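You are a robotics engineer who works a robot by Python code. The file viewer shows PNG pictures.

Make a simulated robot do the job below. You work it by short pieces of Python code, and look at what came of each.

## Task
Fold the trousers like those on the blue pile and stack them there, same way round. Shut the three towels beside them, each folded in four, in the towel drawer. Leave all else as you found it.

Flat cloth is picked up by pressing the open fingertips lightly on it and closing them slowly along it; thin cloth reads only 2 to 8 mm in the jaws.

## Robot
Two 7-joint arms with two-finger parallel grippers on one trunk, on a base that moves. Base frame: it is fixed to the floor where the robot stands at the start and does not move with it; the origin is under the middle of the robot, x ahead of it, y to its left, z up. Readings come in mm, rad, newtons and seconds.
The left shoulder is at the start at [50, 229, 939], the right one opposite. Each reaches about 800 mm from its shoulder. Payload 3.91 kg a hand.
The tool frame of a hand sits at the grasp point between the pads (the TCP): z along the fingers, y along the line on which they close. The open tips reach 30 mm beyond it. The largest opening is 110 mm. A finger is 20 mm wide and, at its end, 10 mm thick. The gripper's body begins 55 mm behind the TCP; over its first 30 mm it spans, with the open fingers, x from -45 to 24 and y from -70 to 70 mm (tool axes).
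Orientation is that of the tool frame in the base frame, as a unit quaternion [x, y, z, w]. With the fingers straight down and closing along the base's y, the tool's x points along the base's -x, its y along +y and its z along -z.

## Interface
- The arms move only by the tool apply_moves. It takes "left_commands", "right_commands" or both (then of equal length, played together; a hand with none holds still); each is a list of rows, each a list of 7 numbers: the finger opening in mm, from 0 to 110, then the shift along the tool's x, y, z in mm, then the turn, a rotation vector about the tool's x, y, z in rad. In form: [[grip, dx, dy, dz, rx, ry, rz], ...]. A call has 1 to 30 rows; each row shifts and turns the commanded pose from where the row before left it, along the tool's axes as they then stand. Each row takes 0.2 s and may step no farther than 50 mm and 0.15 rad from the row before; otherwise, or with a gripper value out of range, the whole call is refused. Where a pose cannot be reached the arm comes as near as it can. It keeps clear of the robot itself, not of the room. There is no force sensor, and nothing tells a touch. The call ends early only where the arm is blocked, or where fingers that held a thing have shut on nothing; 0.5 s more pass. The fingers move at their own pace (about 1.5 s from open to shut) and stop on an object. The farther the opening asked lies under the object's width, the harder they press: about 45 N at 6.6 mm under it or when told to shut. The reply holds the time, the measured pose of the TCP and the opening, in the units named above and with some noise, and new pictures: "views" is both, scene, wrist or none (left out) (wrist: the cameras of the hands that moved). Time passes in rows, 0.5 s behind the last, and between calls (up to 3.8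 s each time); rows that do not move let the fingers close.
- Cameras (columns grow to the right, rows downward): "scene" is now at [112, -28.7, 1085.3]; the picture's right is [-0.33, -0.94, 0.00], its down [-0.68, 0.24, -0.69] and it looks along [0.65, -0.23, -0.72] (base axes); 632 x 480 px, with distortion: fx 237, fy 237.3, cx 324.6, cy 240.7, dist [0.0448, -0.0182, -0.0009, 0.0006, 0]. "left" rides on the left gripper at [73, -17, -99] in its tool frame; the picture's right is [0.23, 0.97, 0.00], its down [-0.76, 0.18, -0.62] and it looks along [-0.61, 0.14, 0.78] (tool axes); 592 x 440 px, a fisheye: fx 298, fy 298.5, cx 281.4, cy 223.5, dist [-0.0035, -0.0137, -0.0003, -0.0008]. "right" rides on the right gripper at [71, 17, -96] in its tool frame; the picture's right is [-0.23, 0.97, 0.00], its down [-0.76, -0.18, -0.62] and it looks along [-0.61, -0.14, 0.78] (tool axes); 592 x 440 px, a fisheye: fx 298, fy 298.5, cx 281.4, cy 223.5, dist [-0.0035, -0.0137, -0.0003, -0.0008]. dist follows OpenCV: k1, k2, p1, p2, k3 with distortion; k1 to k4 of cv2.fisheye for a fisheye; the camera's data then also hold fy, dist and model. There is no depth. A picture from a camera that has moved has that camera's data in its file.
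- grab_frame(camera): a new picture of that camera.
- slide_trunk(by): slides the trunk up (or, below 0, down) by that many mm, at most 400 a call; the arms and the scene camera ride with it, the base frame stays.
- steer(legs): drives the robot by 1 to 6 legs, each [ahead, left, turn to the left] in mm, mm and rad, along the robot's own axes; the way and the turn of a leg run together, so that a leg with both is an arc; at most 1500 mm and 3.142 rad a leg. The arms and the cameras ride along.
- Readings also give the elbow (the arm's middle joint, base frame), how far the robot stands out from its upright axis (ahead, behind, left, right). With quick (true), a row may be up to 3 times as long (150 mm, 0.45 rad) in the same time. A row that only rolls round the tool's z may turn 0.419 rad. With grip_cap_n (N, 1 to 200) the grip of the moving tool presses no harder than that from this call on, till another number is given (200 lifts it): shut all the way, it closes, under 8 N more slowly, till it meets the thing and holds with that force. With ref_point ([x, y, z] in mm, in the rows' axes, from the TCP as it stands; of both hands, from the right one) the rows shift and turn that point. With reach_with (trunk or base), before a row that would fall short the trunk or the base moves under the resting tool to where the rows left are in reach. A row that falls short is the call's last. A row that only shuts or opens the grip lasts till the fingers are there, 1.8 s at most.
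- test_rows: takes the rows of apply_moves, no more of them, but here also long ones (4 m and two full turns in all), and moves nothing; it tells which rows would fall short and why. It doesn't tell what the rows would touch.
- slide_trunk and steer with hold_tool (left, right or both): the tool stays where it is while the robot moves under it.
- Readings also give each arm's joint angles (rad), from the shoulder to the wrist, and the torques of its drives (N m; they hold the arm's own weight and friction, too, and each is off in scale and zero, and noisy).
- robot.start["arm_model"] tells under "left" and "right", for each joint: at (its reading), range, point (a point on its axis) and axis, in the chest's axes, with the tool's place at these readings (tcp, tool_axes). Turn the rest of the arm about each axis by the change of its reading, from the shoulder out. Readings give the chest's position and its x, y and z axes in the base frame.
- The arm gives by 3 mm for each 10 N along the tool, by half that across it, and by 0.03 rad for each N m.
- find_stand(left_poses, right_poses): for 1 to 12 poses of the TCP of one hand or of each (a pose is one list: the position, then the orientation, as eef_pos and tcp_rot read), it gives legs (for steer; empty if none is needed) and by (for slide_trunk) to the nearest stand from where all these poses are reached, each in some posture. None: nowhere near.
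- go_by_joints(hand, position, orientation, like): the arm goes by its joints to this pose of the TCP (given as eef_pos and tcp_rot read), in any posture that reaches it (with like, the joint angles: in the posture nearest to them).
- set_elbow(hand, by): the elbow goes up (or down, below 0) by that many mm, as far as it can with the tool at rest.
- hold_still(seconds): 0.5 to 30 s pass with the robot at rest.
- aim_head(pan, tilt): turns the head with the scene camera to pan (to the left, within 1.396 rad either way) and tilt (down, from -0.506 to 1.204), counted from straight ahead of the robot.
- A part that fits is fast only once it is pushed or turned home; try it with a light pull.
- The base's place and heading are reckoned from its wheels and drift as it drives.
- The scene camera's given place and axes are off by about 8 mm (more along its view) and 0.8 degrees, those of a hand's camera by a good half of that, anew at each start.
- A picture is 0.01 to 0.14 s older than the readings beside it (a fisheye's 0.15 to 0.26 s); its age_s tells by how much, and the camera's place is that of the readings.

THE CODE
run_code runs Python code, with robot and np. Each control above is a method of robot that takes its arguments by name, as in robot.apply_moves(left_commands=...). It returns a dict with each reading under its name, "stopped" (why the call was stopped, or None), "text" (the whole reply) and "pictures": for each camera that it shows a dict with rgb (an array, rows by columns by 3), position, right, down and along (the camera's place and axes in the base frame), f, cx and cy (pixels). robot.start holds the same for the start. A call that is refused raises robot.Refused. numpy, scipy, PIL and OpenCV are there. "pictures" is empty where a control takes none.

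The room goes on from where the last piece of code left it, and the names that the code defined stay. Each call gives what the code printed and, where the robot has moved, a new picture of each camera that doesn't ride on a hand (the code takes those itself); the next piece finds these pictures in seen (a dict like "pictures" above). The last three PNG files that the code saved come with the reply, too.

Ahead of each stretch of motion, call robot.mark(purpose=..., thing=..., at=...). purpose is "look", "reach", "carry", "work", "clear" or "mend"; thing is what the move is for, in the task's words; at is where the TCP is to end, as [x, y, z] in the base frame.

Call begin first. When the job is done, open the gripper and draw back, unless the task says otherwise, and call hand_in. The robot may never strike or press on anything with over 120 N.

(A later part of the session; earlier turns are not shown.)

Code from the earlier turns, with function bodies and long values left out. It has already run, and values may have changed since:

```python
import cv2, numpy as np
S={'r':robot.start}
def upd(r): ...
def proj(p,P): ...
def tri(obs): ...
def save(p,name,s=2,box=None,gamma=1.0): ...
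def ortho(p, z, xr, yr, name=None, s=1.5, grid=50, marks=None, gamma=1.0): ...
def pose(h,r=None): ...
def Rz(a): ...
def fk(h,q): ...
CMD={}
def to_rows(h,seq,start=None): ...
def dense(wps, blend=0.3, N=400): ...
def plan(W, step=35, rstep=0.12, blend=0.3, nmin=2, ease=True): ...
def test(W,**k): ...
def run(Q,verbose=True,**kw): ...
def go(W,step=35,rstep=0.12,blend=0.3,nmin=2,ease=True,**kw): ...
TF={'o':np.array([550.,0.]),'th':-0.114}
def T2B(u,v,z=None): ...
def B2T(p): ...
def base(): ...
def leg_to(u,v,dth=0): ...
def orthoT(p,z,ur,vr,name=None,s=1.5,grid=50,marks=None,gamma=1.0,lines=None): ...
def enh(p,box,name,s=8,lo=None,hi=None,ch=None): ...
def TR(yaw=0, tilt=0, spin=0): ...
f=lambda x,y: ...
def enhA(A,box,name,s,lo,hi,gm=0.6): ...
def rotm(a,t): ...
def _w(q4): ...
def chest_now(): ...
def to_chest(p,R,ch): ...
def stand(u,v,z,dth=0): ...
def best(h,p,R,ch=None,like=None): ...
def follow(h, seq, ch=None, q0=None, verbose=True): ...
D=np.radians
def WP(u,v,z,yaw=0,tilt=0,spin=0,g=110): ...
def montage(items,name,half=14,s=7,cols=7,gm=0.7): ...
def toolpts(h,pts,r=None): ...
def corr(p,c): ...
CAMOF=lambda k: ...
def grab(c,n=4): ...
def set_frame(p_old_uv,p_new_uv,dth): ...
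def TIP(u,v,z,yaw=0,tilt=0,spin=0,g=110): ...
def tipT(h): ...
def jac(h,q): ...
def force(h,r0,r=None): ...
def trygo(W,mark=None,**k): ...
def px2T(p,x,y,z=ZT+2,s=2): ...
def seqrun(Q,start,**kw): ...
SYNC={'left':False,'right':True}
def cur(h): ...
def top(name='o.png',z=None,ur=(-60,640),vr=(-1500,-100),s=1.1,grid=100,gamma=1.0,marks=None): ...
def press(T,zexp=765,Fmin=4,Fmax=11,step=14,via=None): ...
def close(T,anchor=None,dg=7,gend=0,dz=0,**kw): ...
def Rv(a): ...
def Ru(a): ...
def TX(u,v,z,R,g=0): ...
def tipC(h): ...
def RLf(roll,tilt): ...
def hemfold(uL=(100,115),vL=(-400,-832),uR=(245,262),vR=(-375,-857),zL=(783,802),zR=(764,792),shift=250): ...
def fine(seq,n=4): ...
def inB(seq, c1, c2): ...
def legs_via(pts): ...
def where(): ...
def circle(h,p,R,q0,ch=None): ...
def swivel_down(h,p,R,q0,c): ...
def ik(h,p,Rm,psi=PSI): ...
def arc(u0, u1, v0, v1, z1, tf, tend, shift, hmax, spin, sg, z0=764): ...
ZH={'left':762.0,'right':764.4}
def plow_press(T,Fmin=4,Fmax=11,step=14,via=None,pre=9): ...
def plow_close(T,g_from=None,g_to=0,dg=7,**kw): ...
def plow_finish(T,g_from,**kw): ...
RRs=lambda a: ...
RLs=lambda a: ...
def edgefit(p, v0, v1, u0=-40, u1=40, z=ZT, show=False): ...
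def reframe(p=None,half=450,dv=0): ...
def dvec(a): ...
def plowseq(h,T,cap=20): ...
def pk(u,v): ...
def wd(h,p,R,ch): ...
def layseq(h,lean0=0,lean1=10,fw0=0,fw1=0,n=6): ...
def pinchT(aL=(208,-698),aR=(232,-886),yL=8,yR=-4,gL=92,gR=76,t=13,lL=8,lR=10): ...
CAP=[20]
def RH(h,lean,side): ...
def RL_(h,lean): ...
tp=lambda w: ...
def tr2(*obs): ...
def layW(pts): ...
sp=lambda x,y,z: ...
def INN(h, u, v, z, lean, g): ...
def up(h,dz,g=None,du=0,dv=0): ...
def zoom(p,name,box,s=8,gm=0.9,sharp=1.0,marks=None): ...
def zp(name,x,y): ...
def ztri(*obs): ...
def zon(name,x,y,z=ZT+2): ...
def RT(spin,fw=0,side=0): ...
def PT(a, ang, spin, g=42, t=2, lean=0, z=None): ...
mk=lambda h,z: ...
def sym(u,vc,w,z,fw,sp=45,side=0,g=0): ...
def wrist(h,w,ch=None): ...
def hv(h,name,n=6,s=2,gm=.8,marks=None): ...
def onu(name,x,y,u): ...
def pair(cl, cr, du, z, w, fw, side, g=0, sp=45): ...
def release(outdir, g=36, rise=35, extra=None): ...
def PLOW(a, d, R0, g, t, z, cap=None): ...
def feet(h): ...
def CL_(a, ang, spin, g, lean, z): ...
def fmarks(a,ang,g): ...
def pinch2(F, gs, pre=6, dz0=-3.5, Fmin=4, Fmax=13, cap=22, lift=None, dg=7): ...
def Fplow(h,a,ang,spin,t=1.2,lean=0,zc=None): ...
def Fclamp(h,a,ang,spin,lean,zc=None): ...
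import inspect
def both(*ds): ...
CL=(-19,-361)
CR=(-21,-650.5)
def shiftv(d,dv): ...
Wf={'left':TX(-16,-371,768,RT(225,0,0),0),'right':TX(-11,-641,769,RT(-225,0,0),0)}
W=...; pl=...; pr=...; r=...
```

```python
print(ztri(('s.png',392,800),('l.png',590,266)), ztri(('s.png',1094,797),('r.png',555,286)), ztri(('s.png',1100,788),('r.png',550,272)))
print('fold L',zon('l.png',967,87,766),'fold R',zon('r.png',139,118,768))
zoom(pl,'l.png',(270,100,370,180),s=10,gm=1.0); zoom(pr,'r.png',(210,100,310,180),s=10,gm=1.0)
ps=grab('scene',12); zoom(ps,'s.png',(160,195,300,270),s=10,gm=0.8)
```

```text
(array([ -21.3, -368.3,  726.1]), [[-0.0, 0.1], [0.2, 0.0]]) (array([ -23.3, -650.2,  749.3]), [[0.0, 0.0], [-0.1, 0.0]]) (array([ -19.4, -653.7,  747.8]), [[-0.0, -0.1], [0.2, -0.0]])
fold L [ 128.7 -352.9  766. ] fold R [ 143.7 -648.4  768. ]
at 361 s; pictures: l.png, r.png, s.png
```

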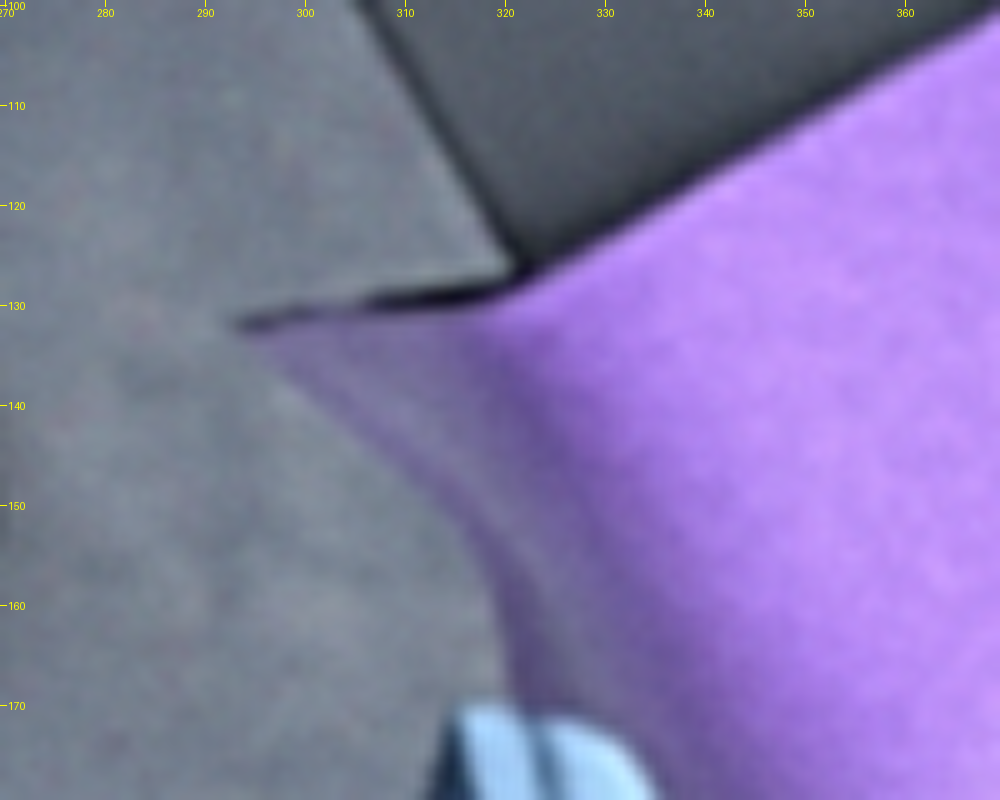

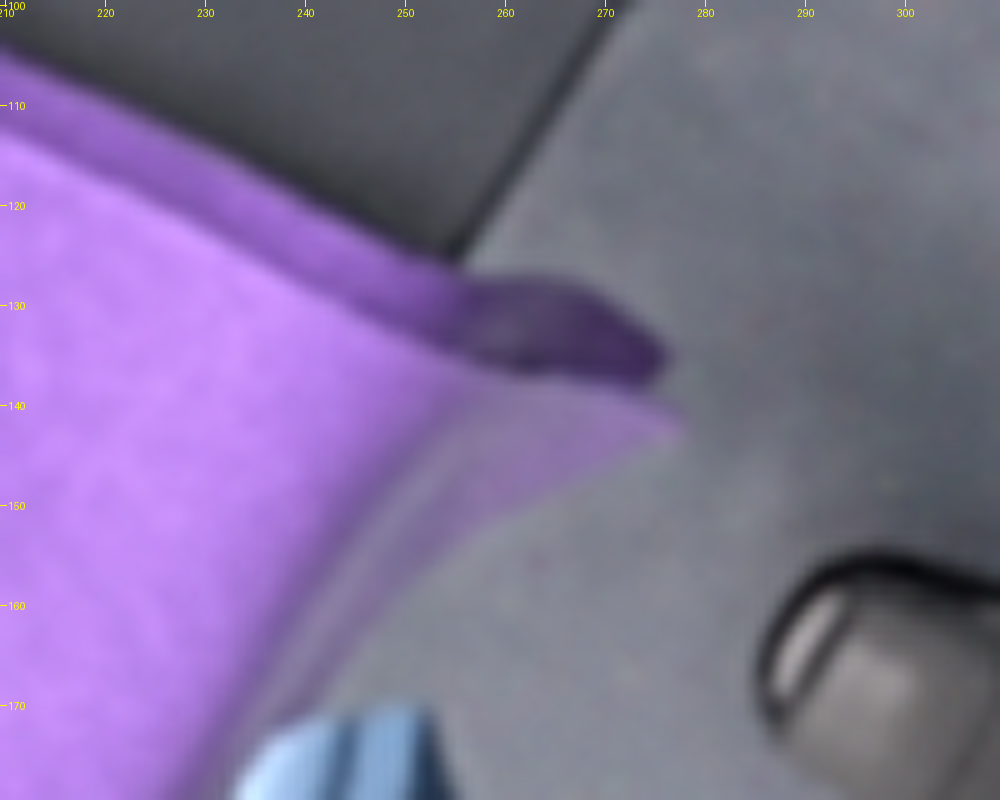

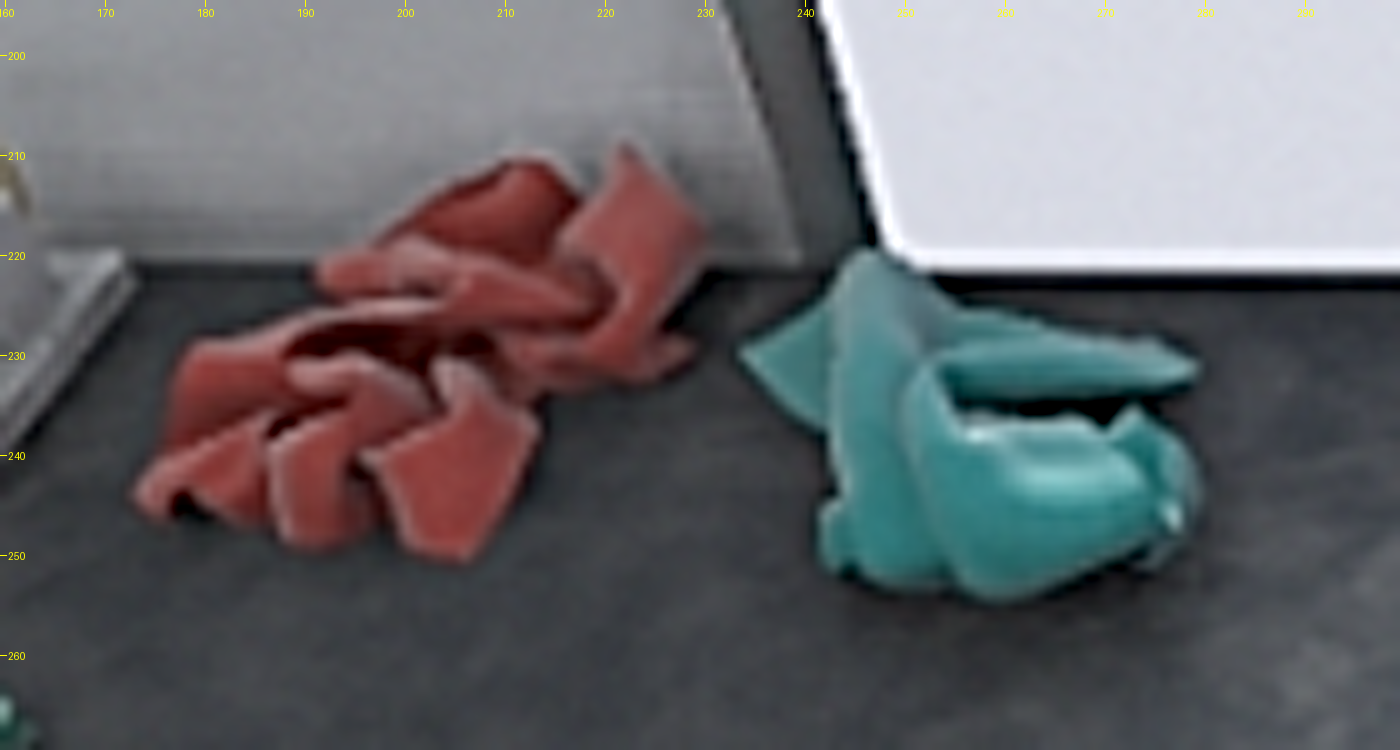

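```python
for nm,(x,y),z in [('teal farleft tip',(740,352),765),('teal right tip',(1197,370),780),('teal near right',(1175,520),780),('teal near',(1000,598),765),('red near',(465,560),765),('red left',(135,495),770),('red tip up',(628,145),830),('red right',(695,350),770)]:
    print(nm,zon('s.png',x,y,z))
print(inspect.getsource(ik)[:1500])
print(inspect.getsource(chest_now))
for (bu,bv,hd,cz) in [(-342,-471,0,1050),(-342,-471,-20,1080),(-335,-440,-35,1100)]:
    ch=stand(bu,bv,cz,D(hd))
    for (u,v,z,fw) in [(370,-230,900,40),(390,-285,765,25),(390,-285,765,40),(500,-120,765,50)]:
        w=TX(u,v,z,RT(180,fw,0)); print((bu,bv,hd,cz),(u,v,z,fw),best('left',w[0],w[1],ch)[:130])
print(S['r']['chest position'],base(),[ (k,S['r'][k]) for k in S['r'] if 'stand' in k or 'out' in k])
```

```text
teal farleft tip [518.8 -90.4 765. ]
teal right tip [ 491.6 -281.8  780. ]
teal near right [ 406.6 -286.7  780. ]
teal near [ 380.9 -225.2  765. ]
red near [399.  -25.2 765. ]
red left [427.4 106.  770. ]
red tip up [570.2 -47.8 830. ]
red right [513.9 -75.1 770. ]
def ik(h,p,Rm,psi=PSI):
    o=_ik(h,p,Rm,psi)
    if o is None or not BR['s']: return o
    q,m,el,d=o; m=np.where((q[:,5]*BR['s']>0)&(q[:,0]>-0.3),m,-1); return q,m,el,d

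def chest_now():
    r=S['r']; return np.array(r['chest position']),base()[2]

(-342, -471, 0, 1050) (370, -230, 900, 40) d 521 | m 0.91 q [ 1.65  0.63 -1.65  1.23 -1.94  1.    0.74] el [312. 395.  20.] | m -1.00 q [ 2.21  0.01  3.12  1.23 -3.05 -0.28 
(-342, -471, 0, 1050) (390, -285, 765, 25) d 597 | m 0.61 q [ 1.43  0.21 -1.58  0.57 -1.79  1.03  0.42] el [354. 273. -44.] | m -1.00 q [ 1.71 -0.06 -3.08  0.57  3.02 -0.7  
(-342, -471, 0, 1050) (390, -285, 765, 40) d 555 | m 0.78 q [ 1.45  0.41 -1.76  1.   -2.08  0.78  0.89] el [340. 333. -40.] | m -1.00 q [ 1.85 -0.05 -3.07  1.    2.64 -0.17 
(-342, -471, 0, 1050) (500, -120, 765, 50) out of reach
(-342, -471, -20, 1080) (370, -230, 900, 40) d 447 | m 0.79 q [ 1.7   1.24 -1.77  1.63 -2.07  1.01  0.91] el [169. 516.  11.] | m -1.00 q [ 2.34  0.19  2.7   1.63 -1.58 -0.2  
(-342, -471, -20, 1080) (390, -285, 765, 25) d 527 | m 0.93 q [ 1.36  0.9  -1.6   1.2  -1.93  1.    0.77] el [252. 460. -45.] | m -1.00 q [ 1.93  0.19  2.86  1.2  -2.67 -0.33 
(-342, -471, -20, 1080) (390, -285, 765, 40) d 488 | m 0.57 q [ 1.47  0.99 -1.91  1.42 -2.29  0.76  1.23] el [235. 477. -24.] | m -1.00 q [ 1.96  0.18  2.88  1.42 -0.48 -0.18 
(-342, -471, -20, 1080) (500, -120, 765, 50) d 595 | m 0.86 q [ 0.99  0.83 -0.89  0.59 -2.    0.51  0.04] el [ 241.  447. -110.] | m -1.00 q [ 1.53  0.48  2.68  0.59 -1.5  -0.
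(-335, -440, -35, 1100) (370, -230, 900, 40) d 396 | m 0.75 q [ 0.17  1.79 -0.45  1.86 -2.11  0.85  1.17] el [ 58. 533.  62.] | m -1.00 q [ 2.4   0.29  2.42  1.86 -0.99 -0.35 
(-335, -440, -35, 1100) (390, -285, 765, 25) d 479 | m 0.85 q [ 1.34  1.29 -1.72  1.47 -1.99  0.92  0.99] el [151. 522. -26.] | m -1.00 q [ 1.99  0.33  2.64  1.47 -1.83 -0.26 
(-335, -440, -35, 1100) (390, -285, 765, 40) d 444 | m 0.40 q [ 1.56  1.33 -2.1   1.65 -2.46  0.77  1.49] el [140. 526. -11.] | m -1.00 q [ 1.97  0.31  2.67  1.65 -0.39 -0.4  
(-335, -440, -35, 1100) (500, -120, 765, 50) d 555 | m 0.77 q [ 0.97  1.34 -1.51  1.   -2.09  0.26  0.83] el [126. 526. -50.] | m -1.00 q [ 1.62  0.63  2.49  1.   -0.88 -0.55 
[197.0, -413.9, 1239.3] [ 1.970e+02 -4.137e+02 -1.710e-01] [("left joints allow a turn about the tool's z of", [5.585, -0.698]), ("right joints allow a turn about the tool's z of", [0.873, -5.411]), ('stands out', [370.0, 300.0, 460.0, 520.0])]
at 361 s; pictures: none, as the robot has not moved
```

```python
c1=chest_now(); c2=stand(-342,-471,1080,D(-20))
def rel(ch,ahead,left,dz,spin,fw=0,g=36):
    R=Rz(ch[1]-TF['th'])*RT(spin,fw,0); p=np.r_[ch[0][:2],ch[0][2]]+Rz(ch[1]).apply([ahead,left,dz]); return (p-R.apply([0,0,30.]),R,g)
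wl=inB([TX(385,-215,890,RT(180,40,0),45)],c1,c2)[0]
wr=rel(c1,400,-250,-200,-200,5)
W={'left':[up('left',70,40,du=50,dv=20),wl],'right':[up('right',60,36),wr]}
r=test(W,step=45)
if 'every row is in reach' in r['text']:
    robot.mark(purpose='reach',thing='teal towel',at=[float(x) for x in TX(385,-215,890,RT(180,40,0),45)[0]])
    go(W,step=45)
    r=upd(robot.steer(legs=legs_via([(-342,-471,-20)]))); print(r['stopped'],where())
    r=upd(robot.slide_trunk(by=float(1080-where()[3]))); print(r['stopped'],where())
    for h in ('left','right'): CMD[h]=pose(h)
    print(tipC('left'),tipC('right'))
    pl=hv('left','l.png',s=2,gm=.9)
```

```text
13 rows: every row is in reach
left pos [ 849.2  -37.1 1075.2] err [ 1.  -0.5  2.9] rot err 0.001 gap 43.3 q [1.74, 1.213, -1.857, 1.541, -2.025, 0.927, 0.866]
right pos [ 544.9 -729.4 1071.1] err [-1.1 -1.5  1.9] rot err 0.004 gap 35.9 q [1.857, 1.1, -1.833, 2.133, -1.541, 1.449, 1.372]
None [-344.2 -471.5  -19.8 1240.3]
None [-344.2 -471.5  -19.8 1077.8]
[ 386.3 -217.4  892.5] [ -53.6 -844.7  881.6]
at 369 s; pictures: scene, l.png
```

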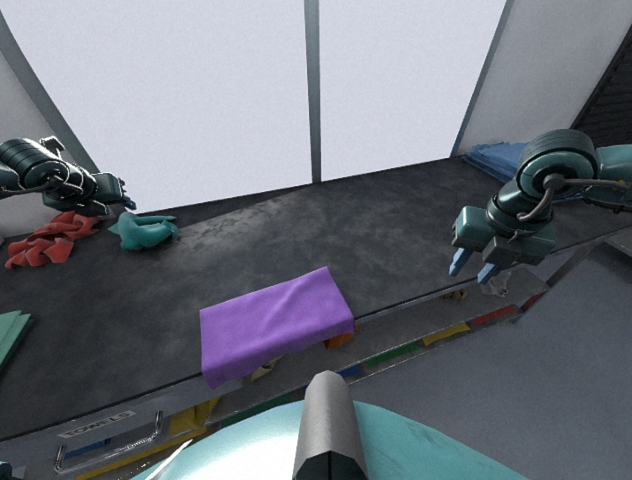

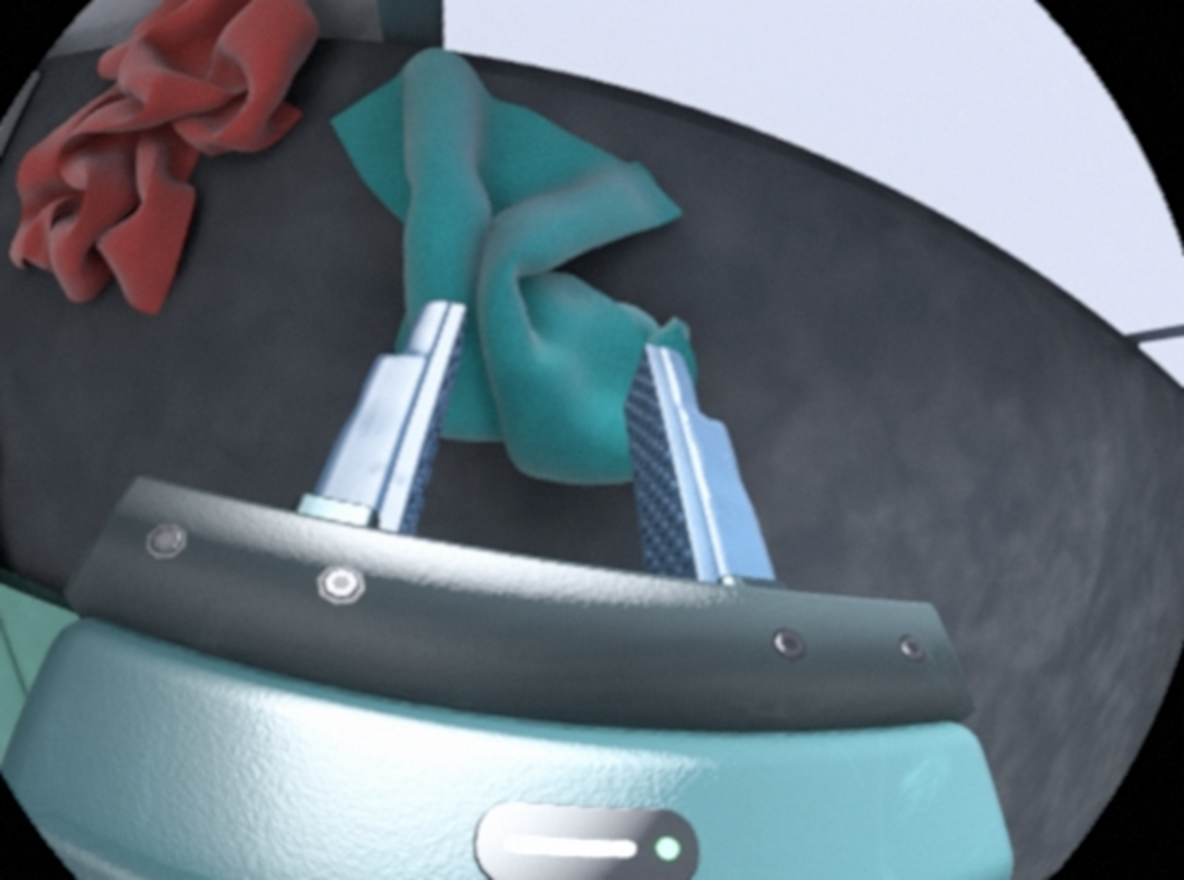

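```python
pl=grab('left',12); zoom(pl,'l.png',(150,10,370,260),s=5,gm=0.75)
ps=grab('scene',12); zoom(ps,'s.png',(90,190,200,265),s=12,gm=0.75)
pr=hv('right','r.png',s=1.5)
c,vm,k,n,N=edgefit(ps,-1000,-50); print(c,vm,k,n,N)
```

```text
-1.1267605633802822 -518.9859154929577 -0.005358839821677763 71 119
at 369 s; pictures: l.png, s.png, r.png
```

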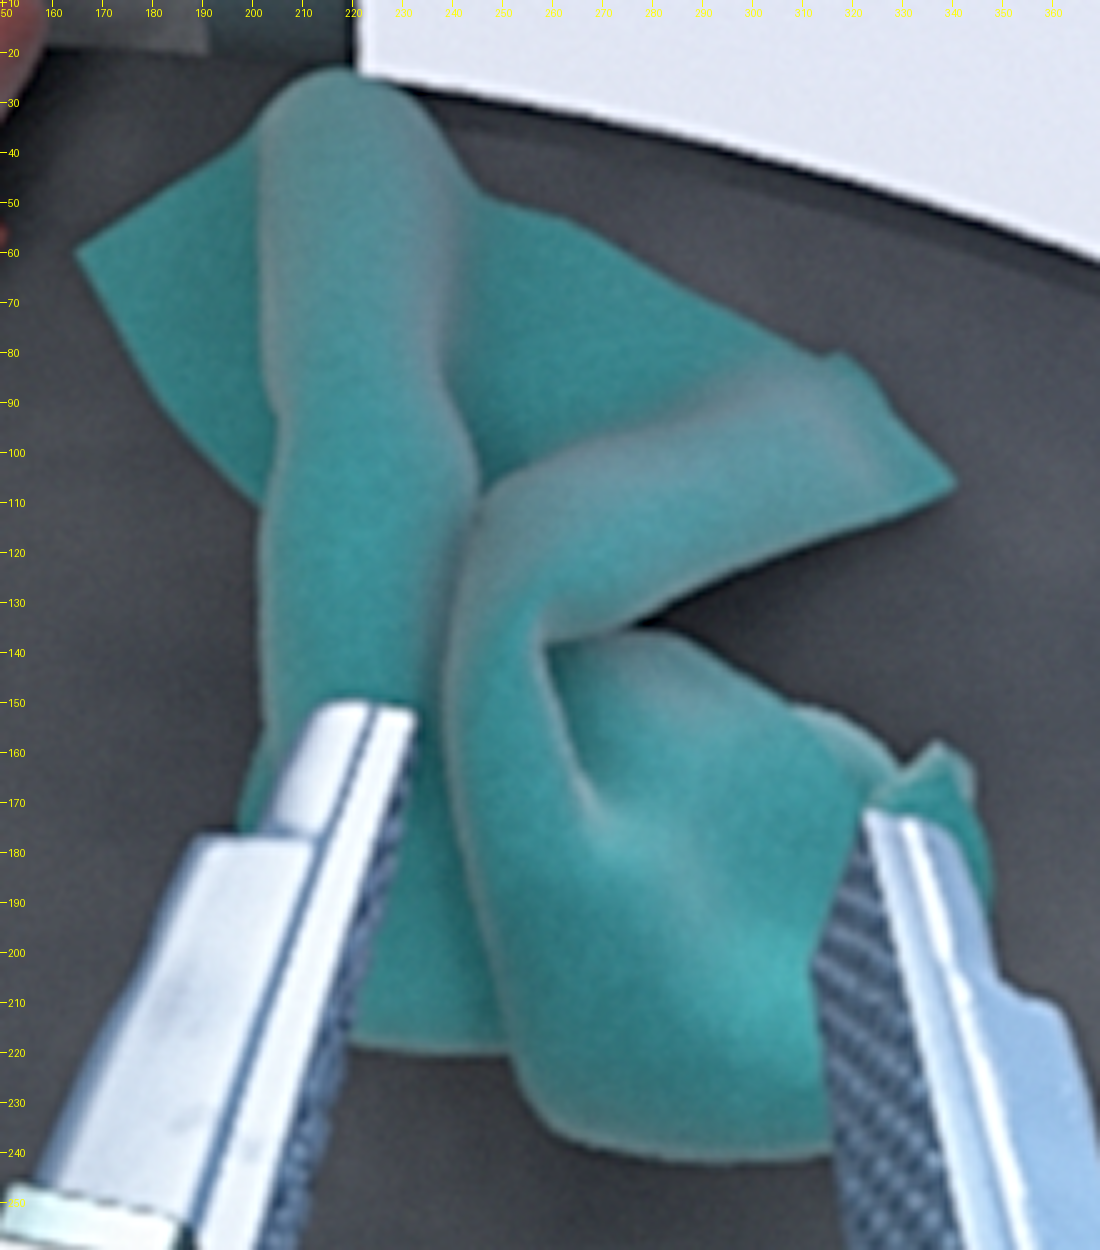

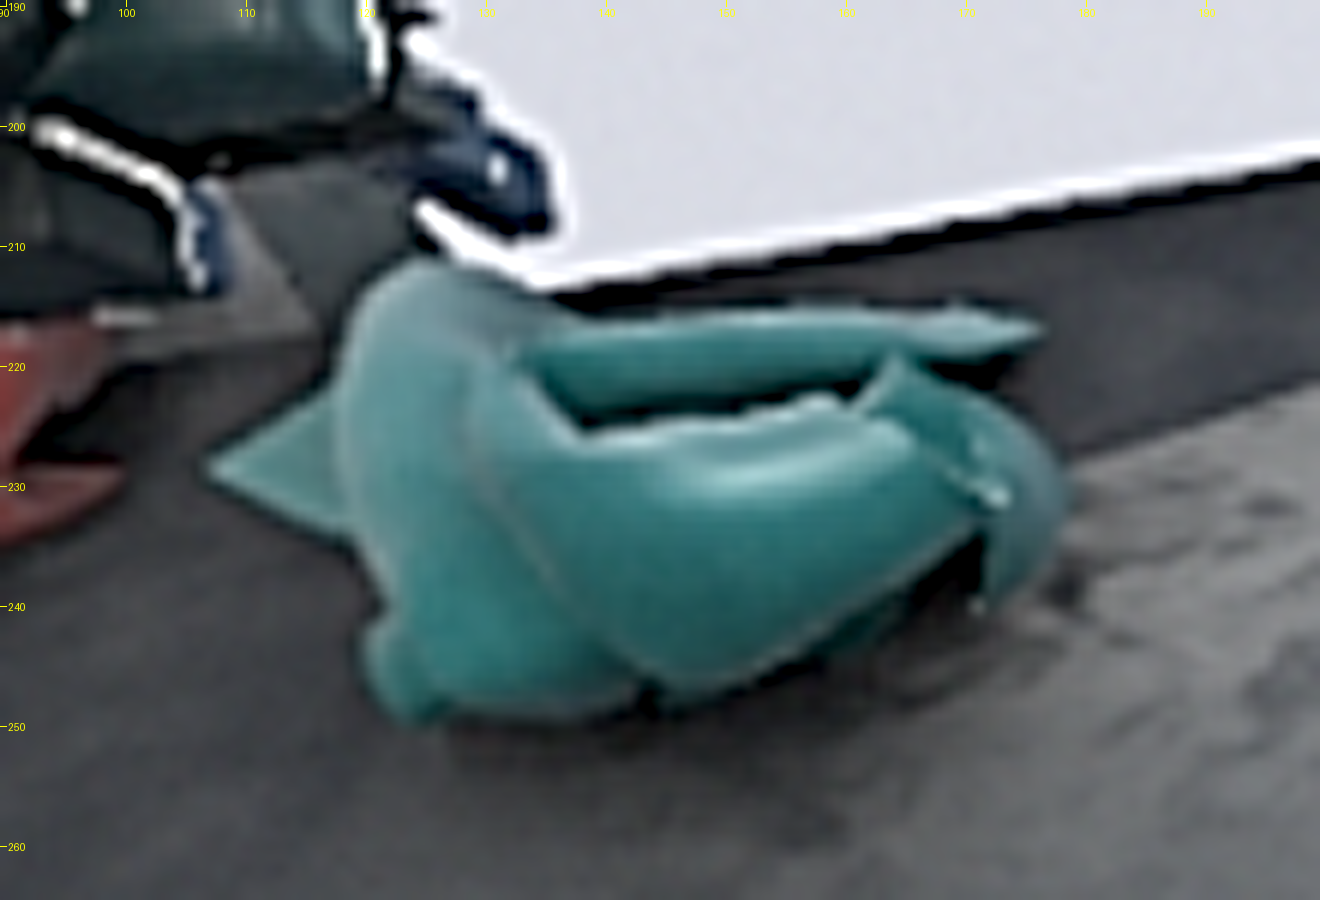

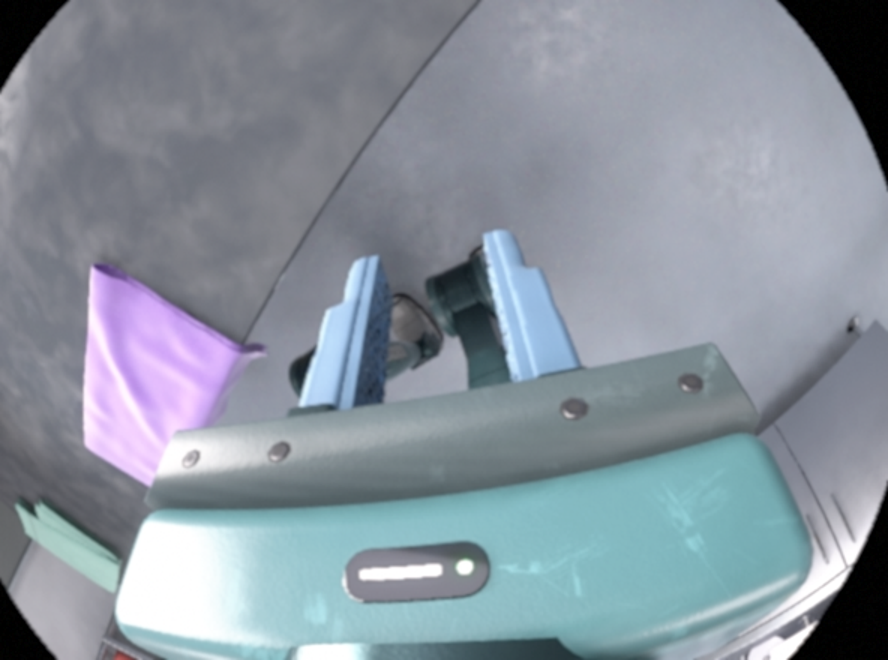

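```python
for nm,a,b in [('A farleft',(75,254),(205,470)),('B right',(958,484),(1045,328)),('B2',(842,353),(960,303)),('C top',(938,742),(900,356)),('ridge',(340,68),(435,258))]:
    print(nm,ztri(('l.png',*a),('s.png',*b)),zon('l.png',*a,763.5))
print('C low',zon('s.png',980,610,764),zon('s.png',1003,500,785))
print('edge A-near',zon('l.png',160,400,764),zon('l.png',260,503,764),'A-far',zon('l.png',230,165,766))
print('wall',zon('l.png',700,125,762),zon('l.png',100,45,762))
```

```text
A farleft (array([517.8, -89.3, 762.7]), [[-2.2, 0.5], [1.0, -0.3]]) [518.3 -91.8 763.5]
B right (array([ 500.2, -280.4,  771.8]), [[-1.6, 0.8], [0.4, -0.5]]) [ 506.  -284.4  763.5]
B2 (array([ 528. , -254.6,  765.5]), [[-0.3, 0.2], [0.1, -0.1]]) [ 529.6 -255.4  763.5]
C top (array([ 431.8, -271.4,  813.2]), [[-1.3, 0.6], [0.3, -0.3]]) [ 448.6 -288.1  763.5]
ridge (array([ 559.7, -139.1,  786.1]), [[-0.4, 0.1], [0.1, -0.1]]) [ 578.  -133.9  763.5]
C low [ 394.2 -271.3  764. ] [ 406.2 -283.4  785. ]
edge A-near [ 485.9 -121.4  764. ] [ 467.1 -147.6  764. ] A-far [ 544.4 -119.   766. ]
wall [ 582.6 -215.3  762. ] [578.7 -75.6 762. ]
at 369 s; pictures: none, as the robot has not moved
```

```python
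print(CAP,ZH,SYNC)
print(ztri(('l.png',800,540),('s.png',900,362)), ztri(('l.png',700,585),('s.png',760,395)))
for z in (770,780,790): print(z,zon('l.png',800,540,z),zon('l.png',640,620,z))
F=Fplow('left',(505,-262),256,166,t=1.2,lean=45)
w=F(40,0); print(B2T(w[0]),w[1].as_matrix().round(2)); print(best('left',w[0],w[1]))
```

```text
[9] {'left': 762.0, 'right': 763.5} {'left': False, 'right': False}
(array([ 476.6, -251.4,  781.6]), [[1.7, -0.7], [-0.4, 0.5]]) (array([ 456.1, -230.9,  794.1]), [[-0.9, 0.4], [0.2, -0.2]])
770 [ 480.6 -252.1  770. ] [ 456.3 -224.6  770. ]
780 [ 476.1 -250.3  780. ] [ 452.7 -223.7  780. ]
790 [ 471.6 -248.4  790. ] [ 449.1 -222.9  790. ]
[ 479.50416306 -276.57205092  791.19038021] [[ 0.64 -0.41  0.65]
 [-0.3  -0.91 -0.28]
 [ 0.71 -0.01 -0.71]]
d 587 | m 0.97 q [ 1.19  0.71 -1.29  0.7  -1.88  0.58  0.13] el [281. 417. -87.] | m -1.00 q [ 1.64  0.29  2.83  0.7  -1.88 -0.36  1.95] el [346. 324.   2.]
at 369 s; pictures: none, as the robot has not moved
```

```python
F=Fplow('left',(502,-261.5),265,175,t=1.2,lean=29)
ch=stand(-344,-471,1078,D(-35)); print(best('left',*F(40,-3)[:2],ch)[:80])
robot.mark(purpose='reach',thing='teal towel',at=[float(x) for x in F(40,0)[0]])
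r=upd(robot.steer(legs=[[0,0,float(D(-15.2))]],hold_tool='left')); print(r['stopped'],where())
for h in ('left','right'): CMD[h]=pose(h)
r=trygo({'left':[F(42,48)]},step=35)
pl=hv('left','l.png',s=2,gm=.8,marks=fmarks((502,-261.5),265,42))
ps=grab('scene',8); zoom(ps,'s.png',(0,170,160,290),s=8,gm=0.75)
```

```text
d 579 | m 1.05 q [ 1.2   1.04 -1.36  0.78 -1.8   0.88  0.33] el [214. 486. -59.]
None [-340.6 -474.3  -35.1 1077.9]
6 rows: every row is in reach
left pos [1044.5 -370.6  842.1] err [-0.6  0.9  0.1] rot err 0.002 gap 43.3 q [1.536, 1.096, -1.799, 0.883, -1.613, 0.887, 0.38]
at 373 s; pictures: scene, l.png, s.png
```

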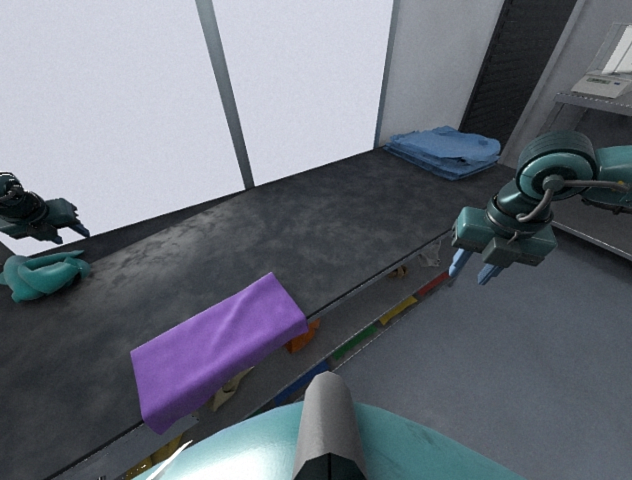

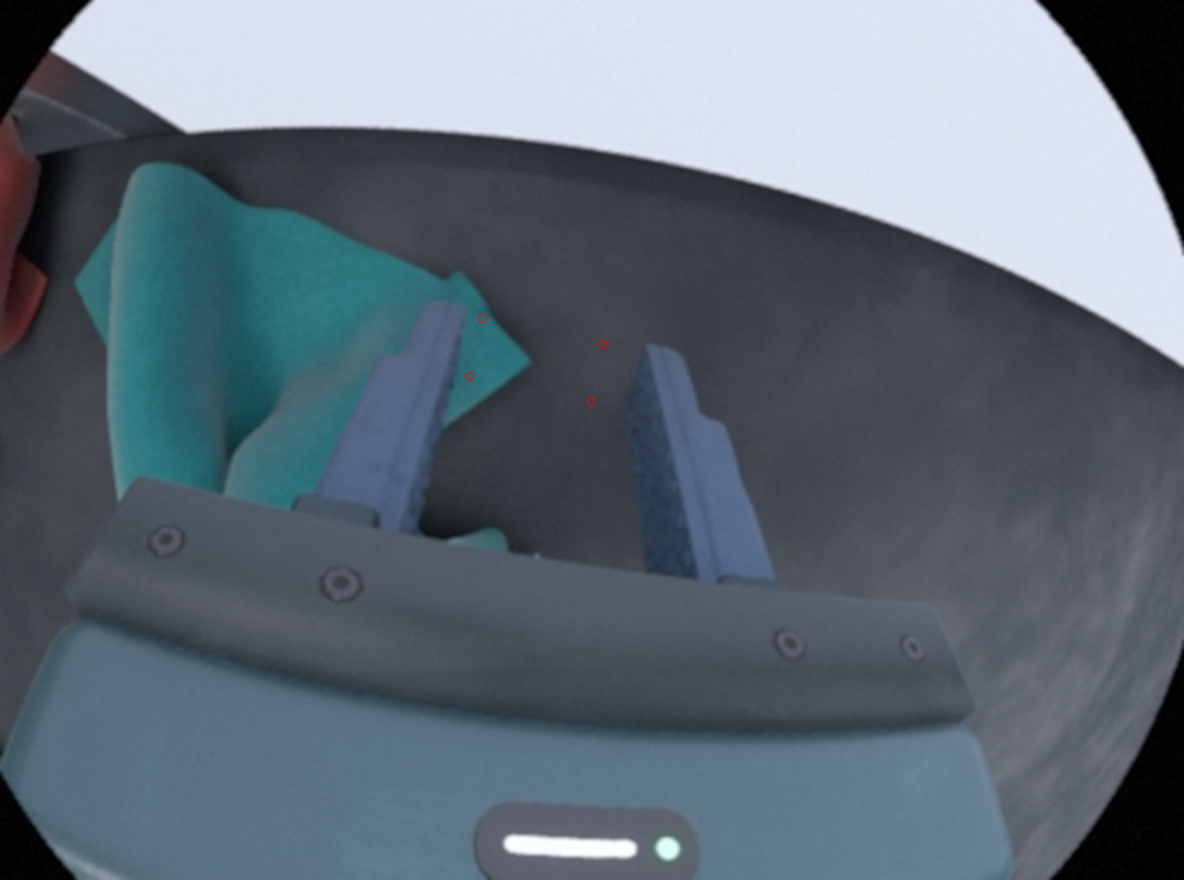

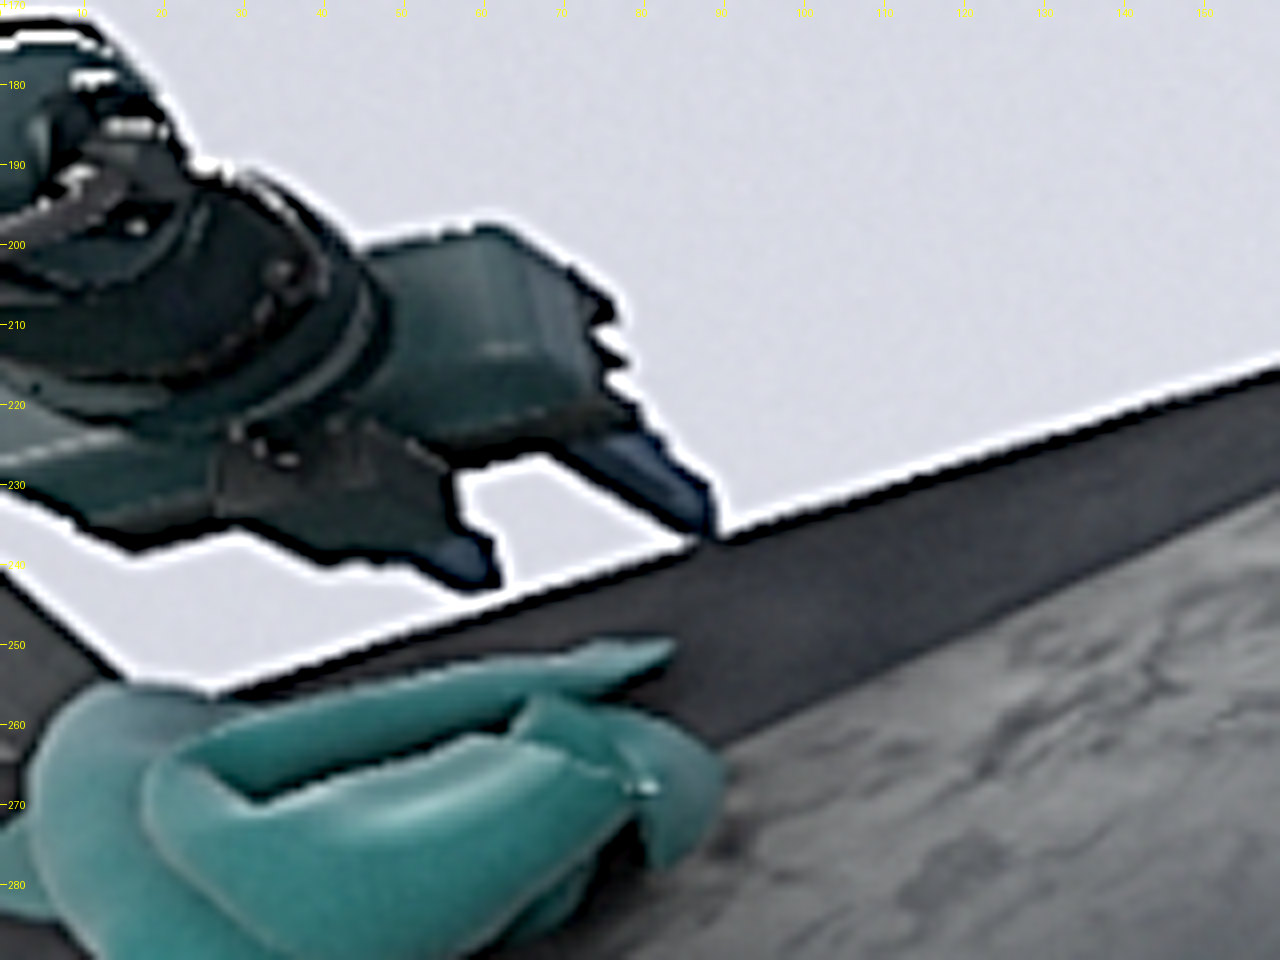

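```python
print(ztri(('l.png',531,361),('s.png',675,645)),zon('l.png',531,361,772))
F=Fplow('left',(506,-262.5),265,175,t=1.2,lean=29)
r=pinch2({'left':F},{'left':42},pre=6,dz0=-3.5)
pl=hv('left','l.png',s=2,gm=.8)
```

```text
(array([ 498.9, -277.7,  771.8]), [[-3.5, 0.9], [1.0, -0.5]]) [ 499.7 -279.9  772. ]
6 rows: every row is in reach
left dz -3.5 lag [ 0.4 -0.5  4.9] [-2.1 -0.3  8.6]
left tip [ 507.3 -263.2  769.1] [-1.4  1.9  9.2] gap 2.0
at 377 s; pictures: scene, l.png
```

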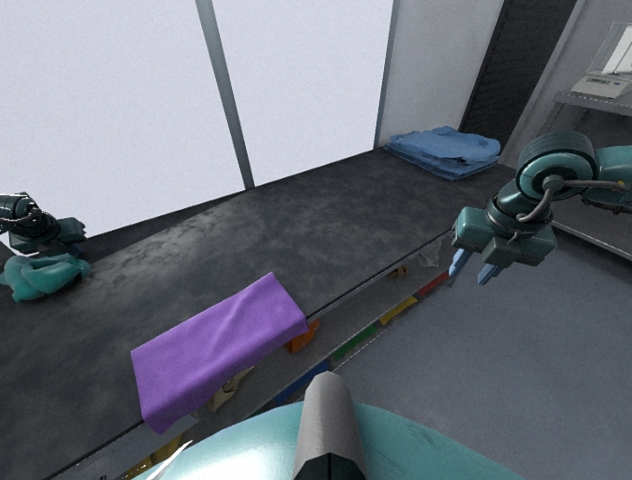

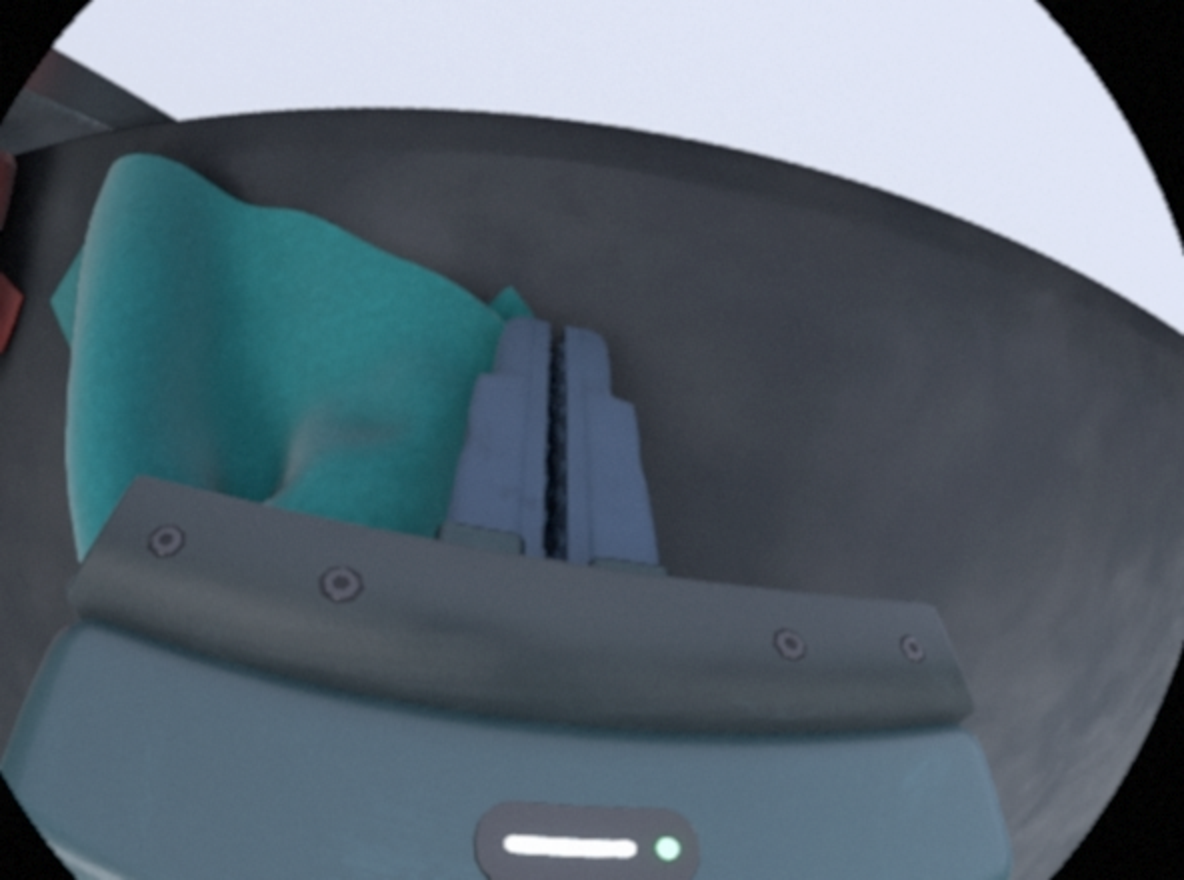

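```python
c1=chest_now()
wl=rel(c1,640,235,0,185,35,0); print(B2T(wl[0]))
W={'left':[up('left',60,0,du=-8,dv=-10),TX(440,-380,980,Rz(D(-12))*RT(180,33,0)),wl]}
r=trygo(W,mark=('carry','teal towel'),step=40)
print(r['left_finger_gap'])
pl=hv('left','l.png',s=1.5,gm=.8)
```

```text
[ 301.73806944 -636.90887314 1102.37456133]
15 rows: every row is in reach
left pos [ 801.5 -689.  1102.2] err [-0.3  0.2 -0.2] rot err 0.006 gap 2.3 q [2.004, 0.682, -1.672, 1.379, -1.667, 1.328, 0.799]
2.3
at 381 s; pictures: scene, l.png
```

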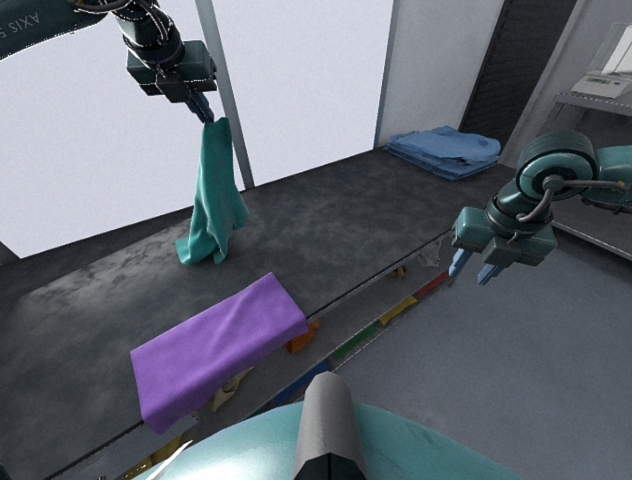

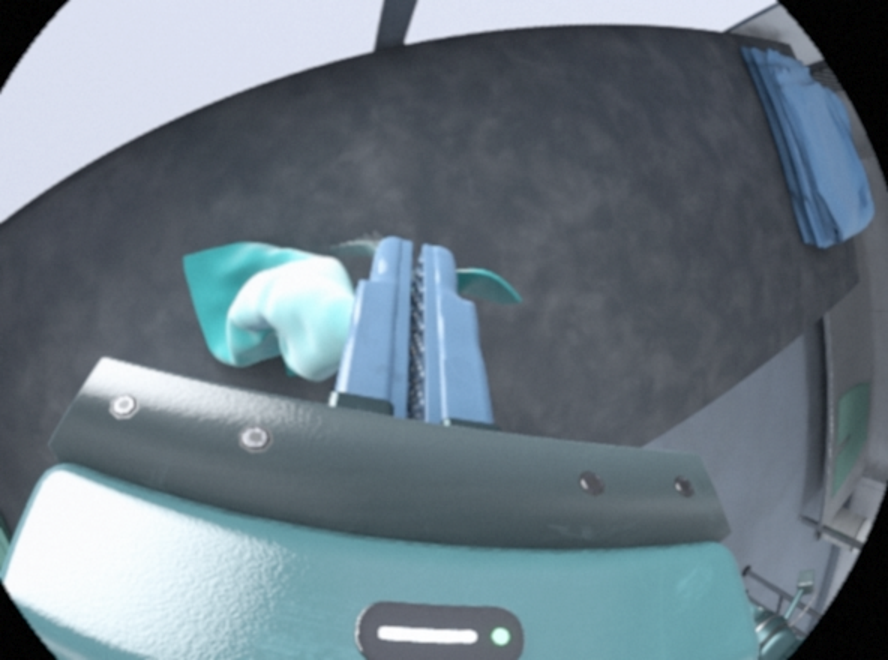

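```python
robot.mark(purpose='carry',thing='teal towel',at=[float(x) for x in T2B(290,-600,1265)])
r=upd(robot.slide_trunk(by=165)); print(r['stopped'],where(),r['left_finger_gap'])
r=upd(robot.steer(legs=legs_via([(-345,-835,0)]))); print(r['stopped'],where(),r['left_finger_gap'])
for h in ('left','right'): CMD[h]=pose(h)
ps=reframe()
print(tipC('left'),tipC('right'))
pl=hv('left','l.png',s=1.5,gm=.8); pr=hv('right','r.png',s=1.5,gm=.8)
zoom(ps,'s.png',(160,60,340,280),s=5,gm=0.7)
```

```text
None [-340.6 -474.3  -35.1 1243.6] 2.3
None [-3.4710e+02 -8.3400e+02 -3.0000e-01  1.2434e+03] 2.3
edge u 3.3 at v -972 slope 0.0089 (79 of 113)
base [-3.5160e+02 -8.3710e+02  2.0000e-01  1.2434e+03]
[ 291.3 -601.8 1242.2] [   50.4 -1086.8  1045.7]
at 389 s; pictures: scene, l.png, r.png, s.png
```

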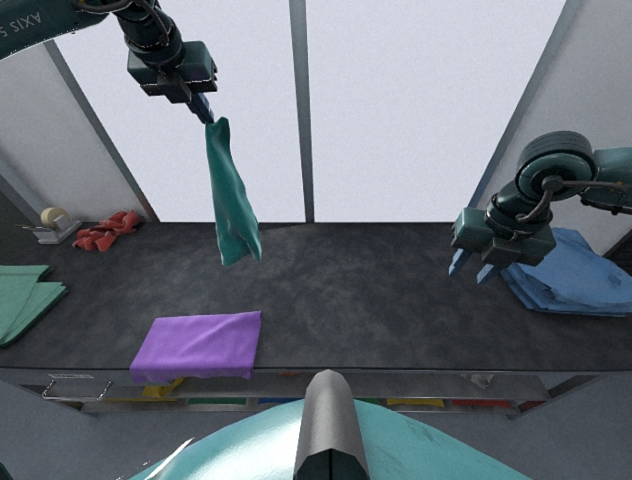

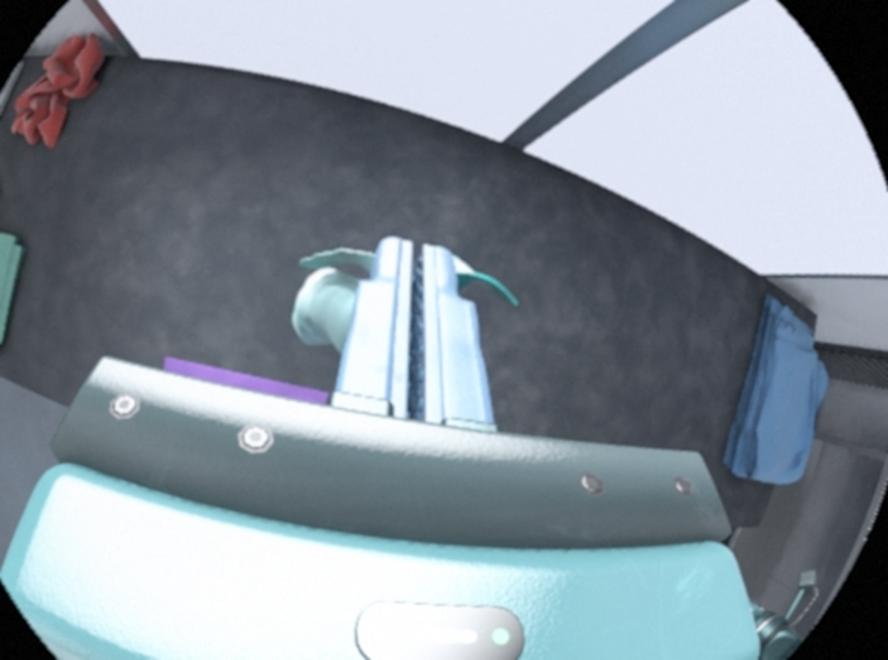

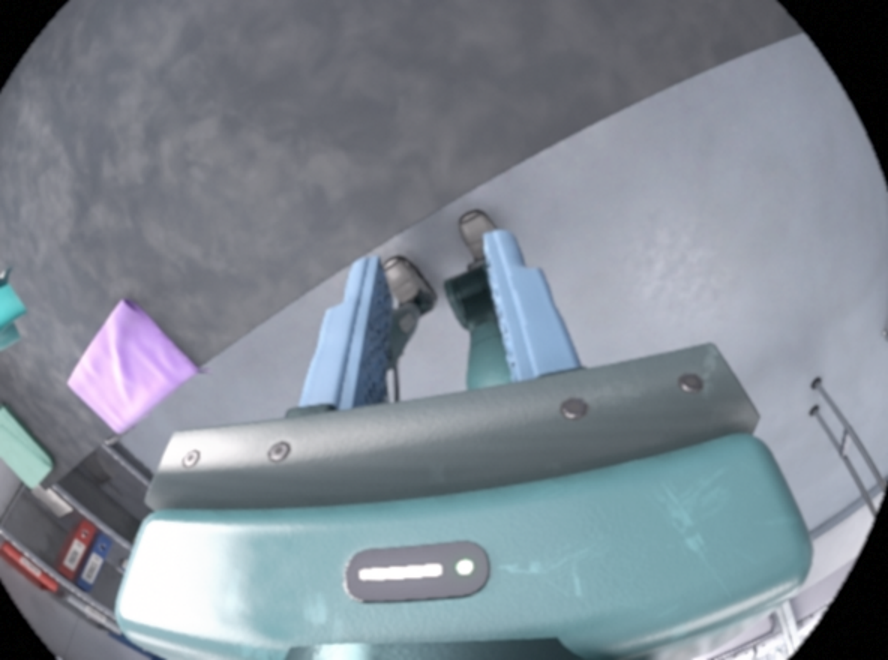

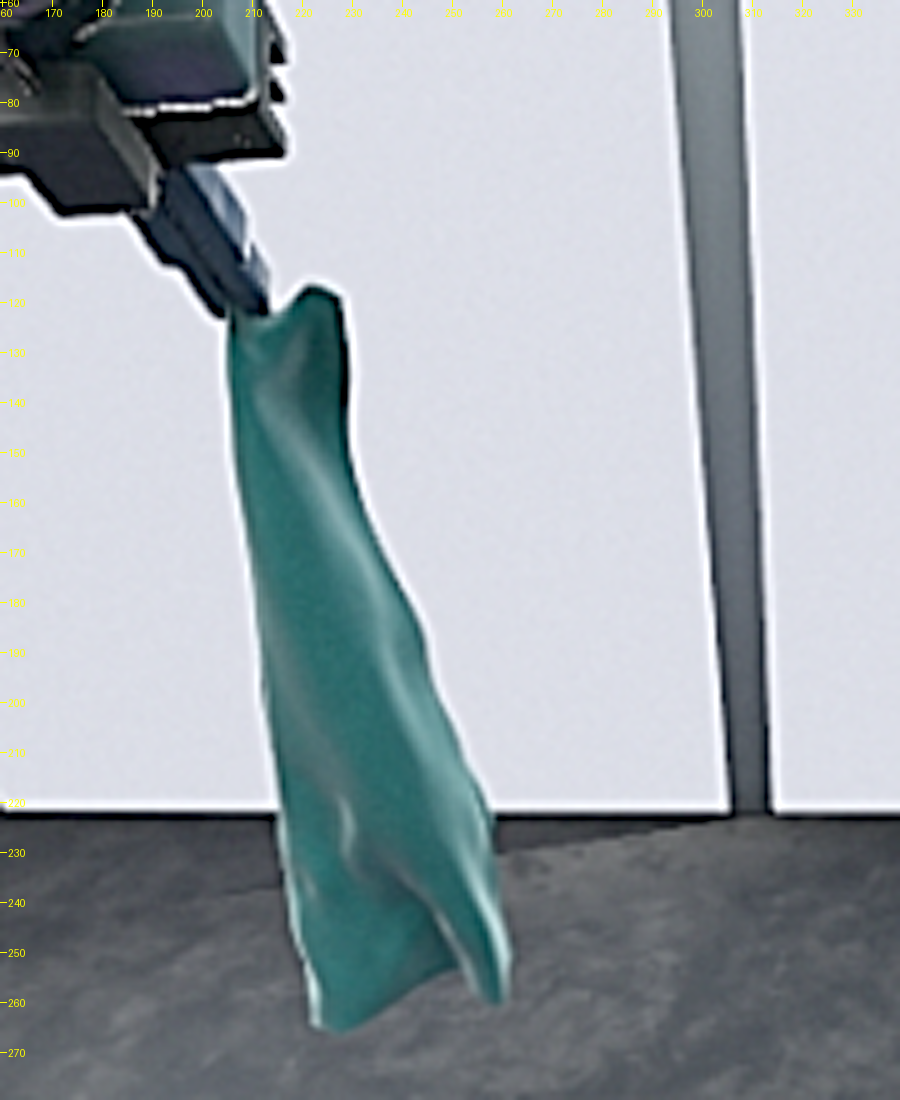

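```python
print('right corner',ztri(('s.png',500,1003),('l.png',517,303)))
print('bottom',ztri(('s.png',315,1025),('l.png',299,265)))
pl=grab('left',10); zoom(pl,'l2.png',(170,130,370,260),s=6,gm=1.1)
ps=grab('scene',12); zoom(ps,'s.png',(195,110,275,275),s=8,gm=0.6)
```

```text
right corner (array([ 272.7, -704.4,  932.9]), [[20.5, -19.8], [-44.5, 22.0]])
bottom (array([ 303.1, -508.3,  803.2]), [[4.4, -1.4], [-6.8, 1.8]])
at 389 s; pictures: l2.png, s.png
```

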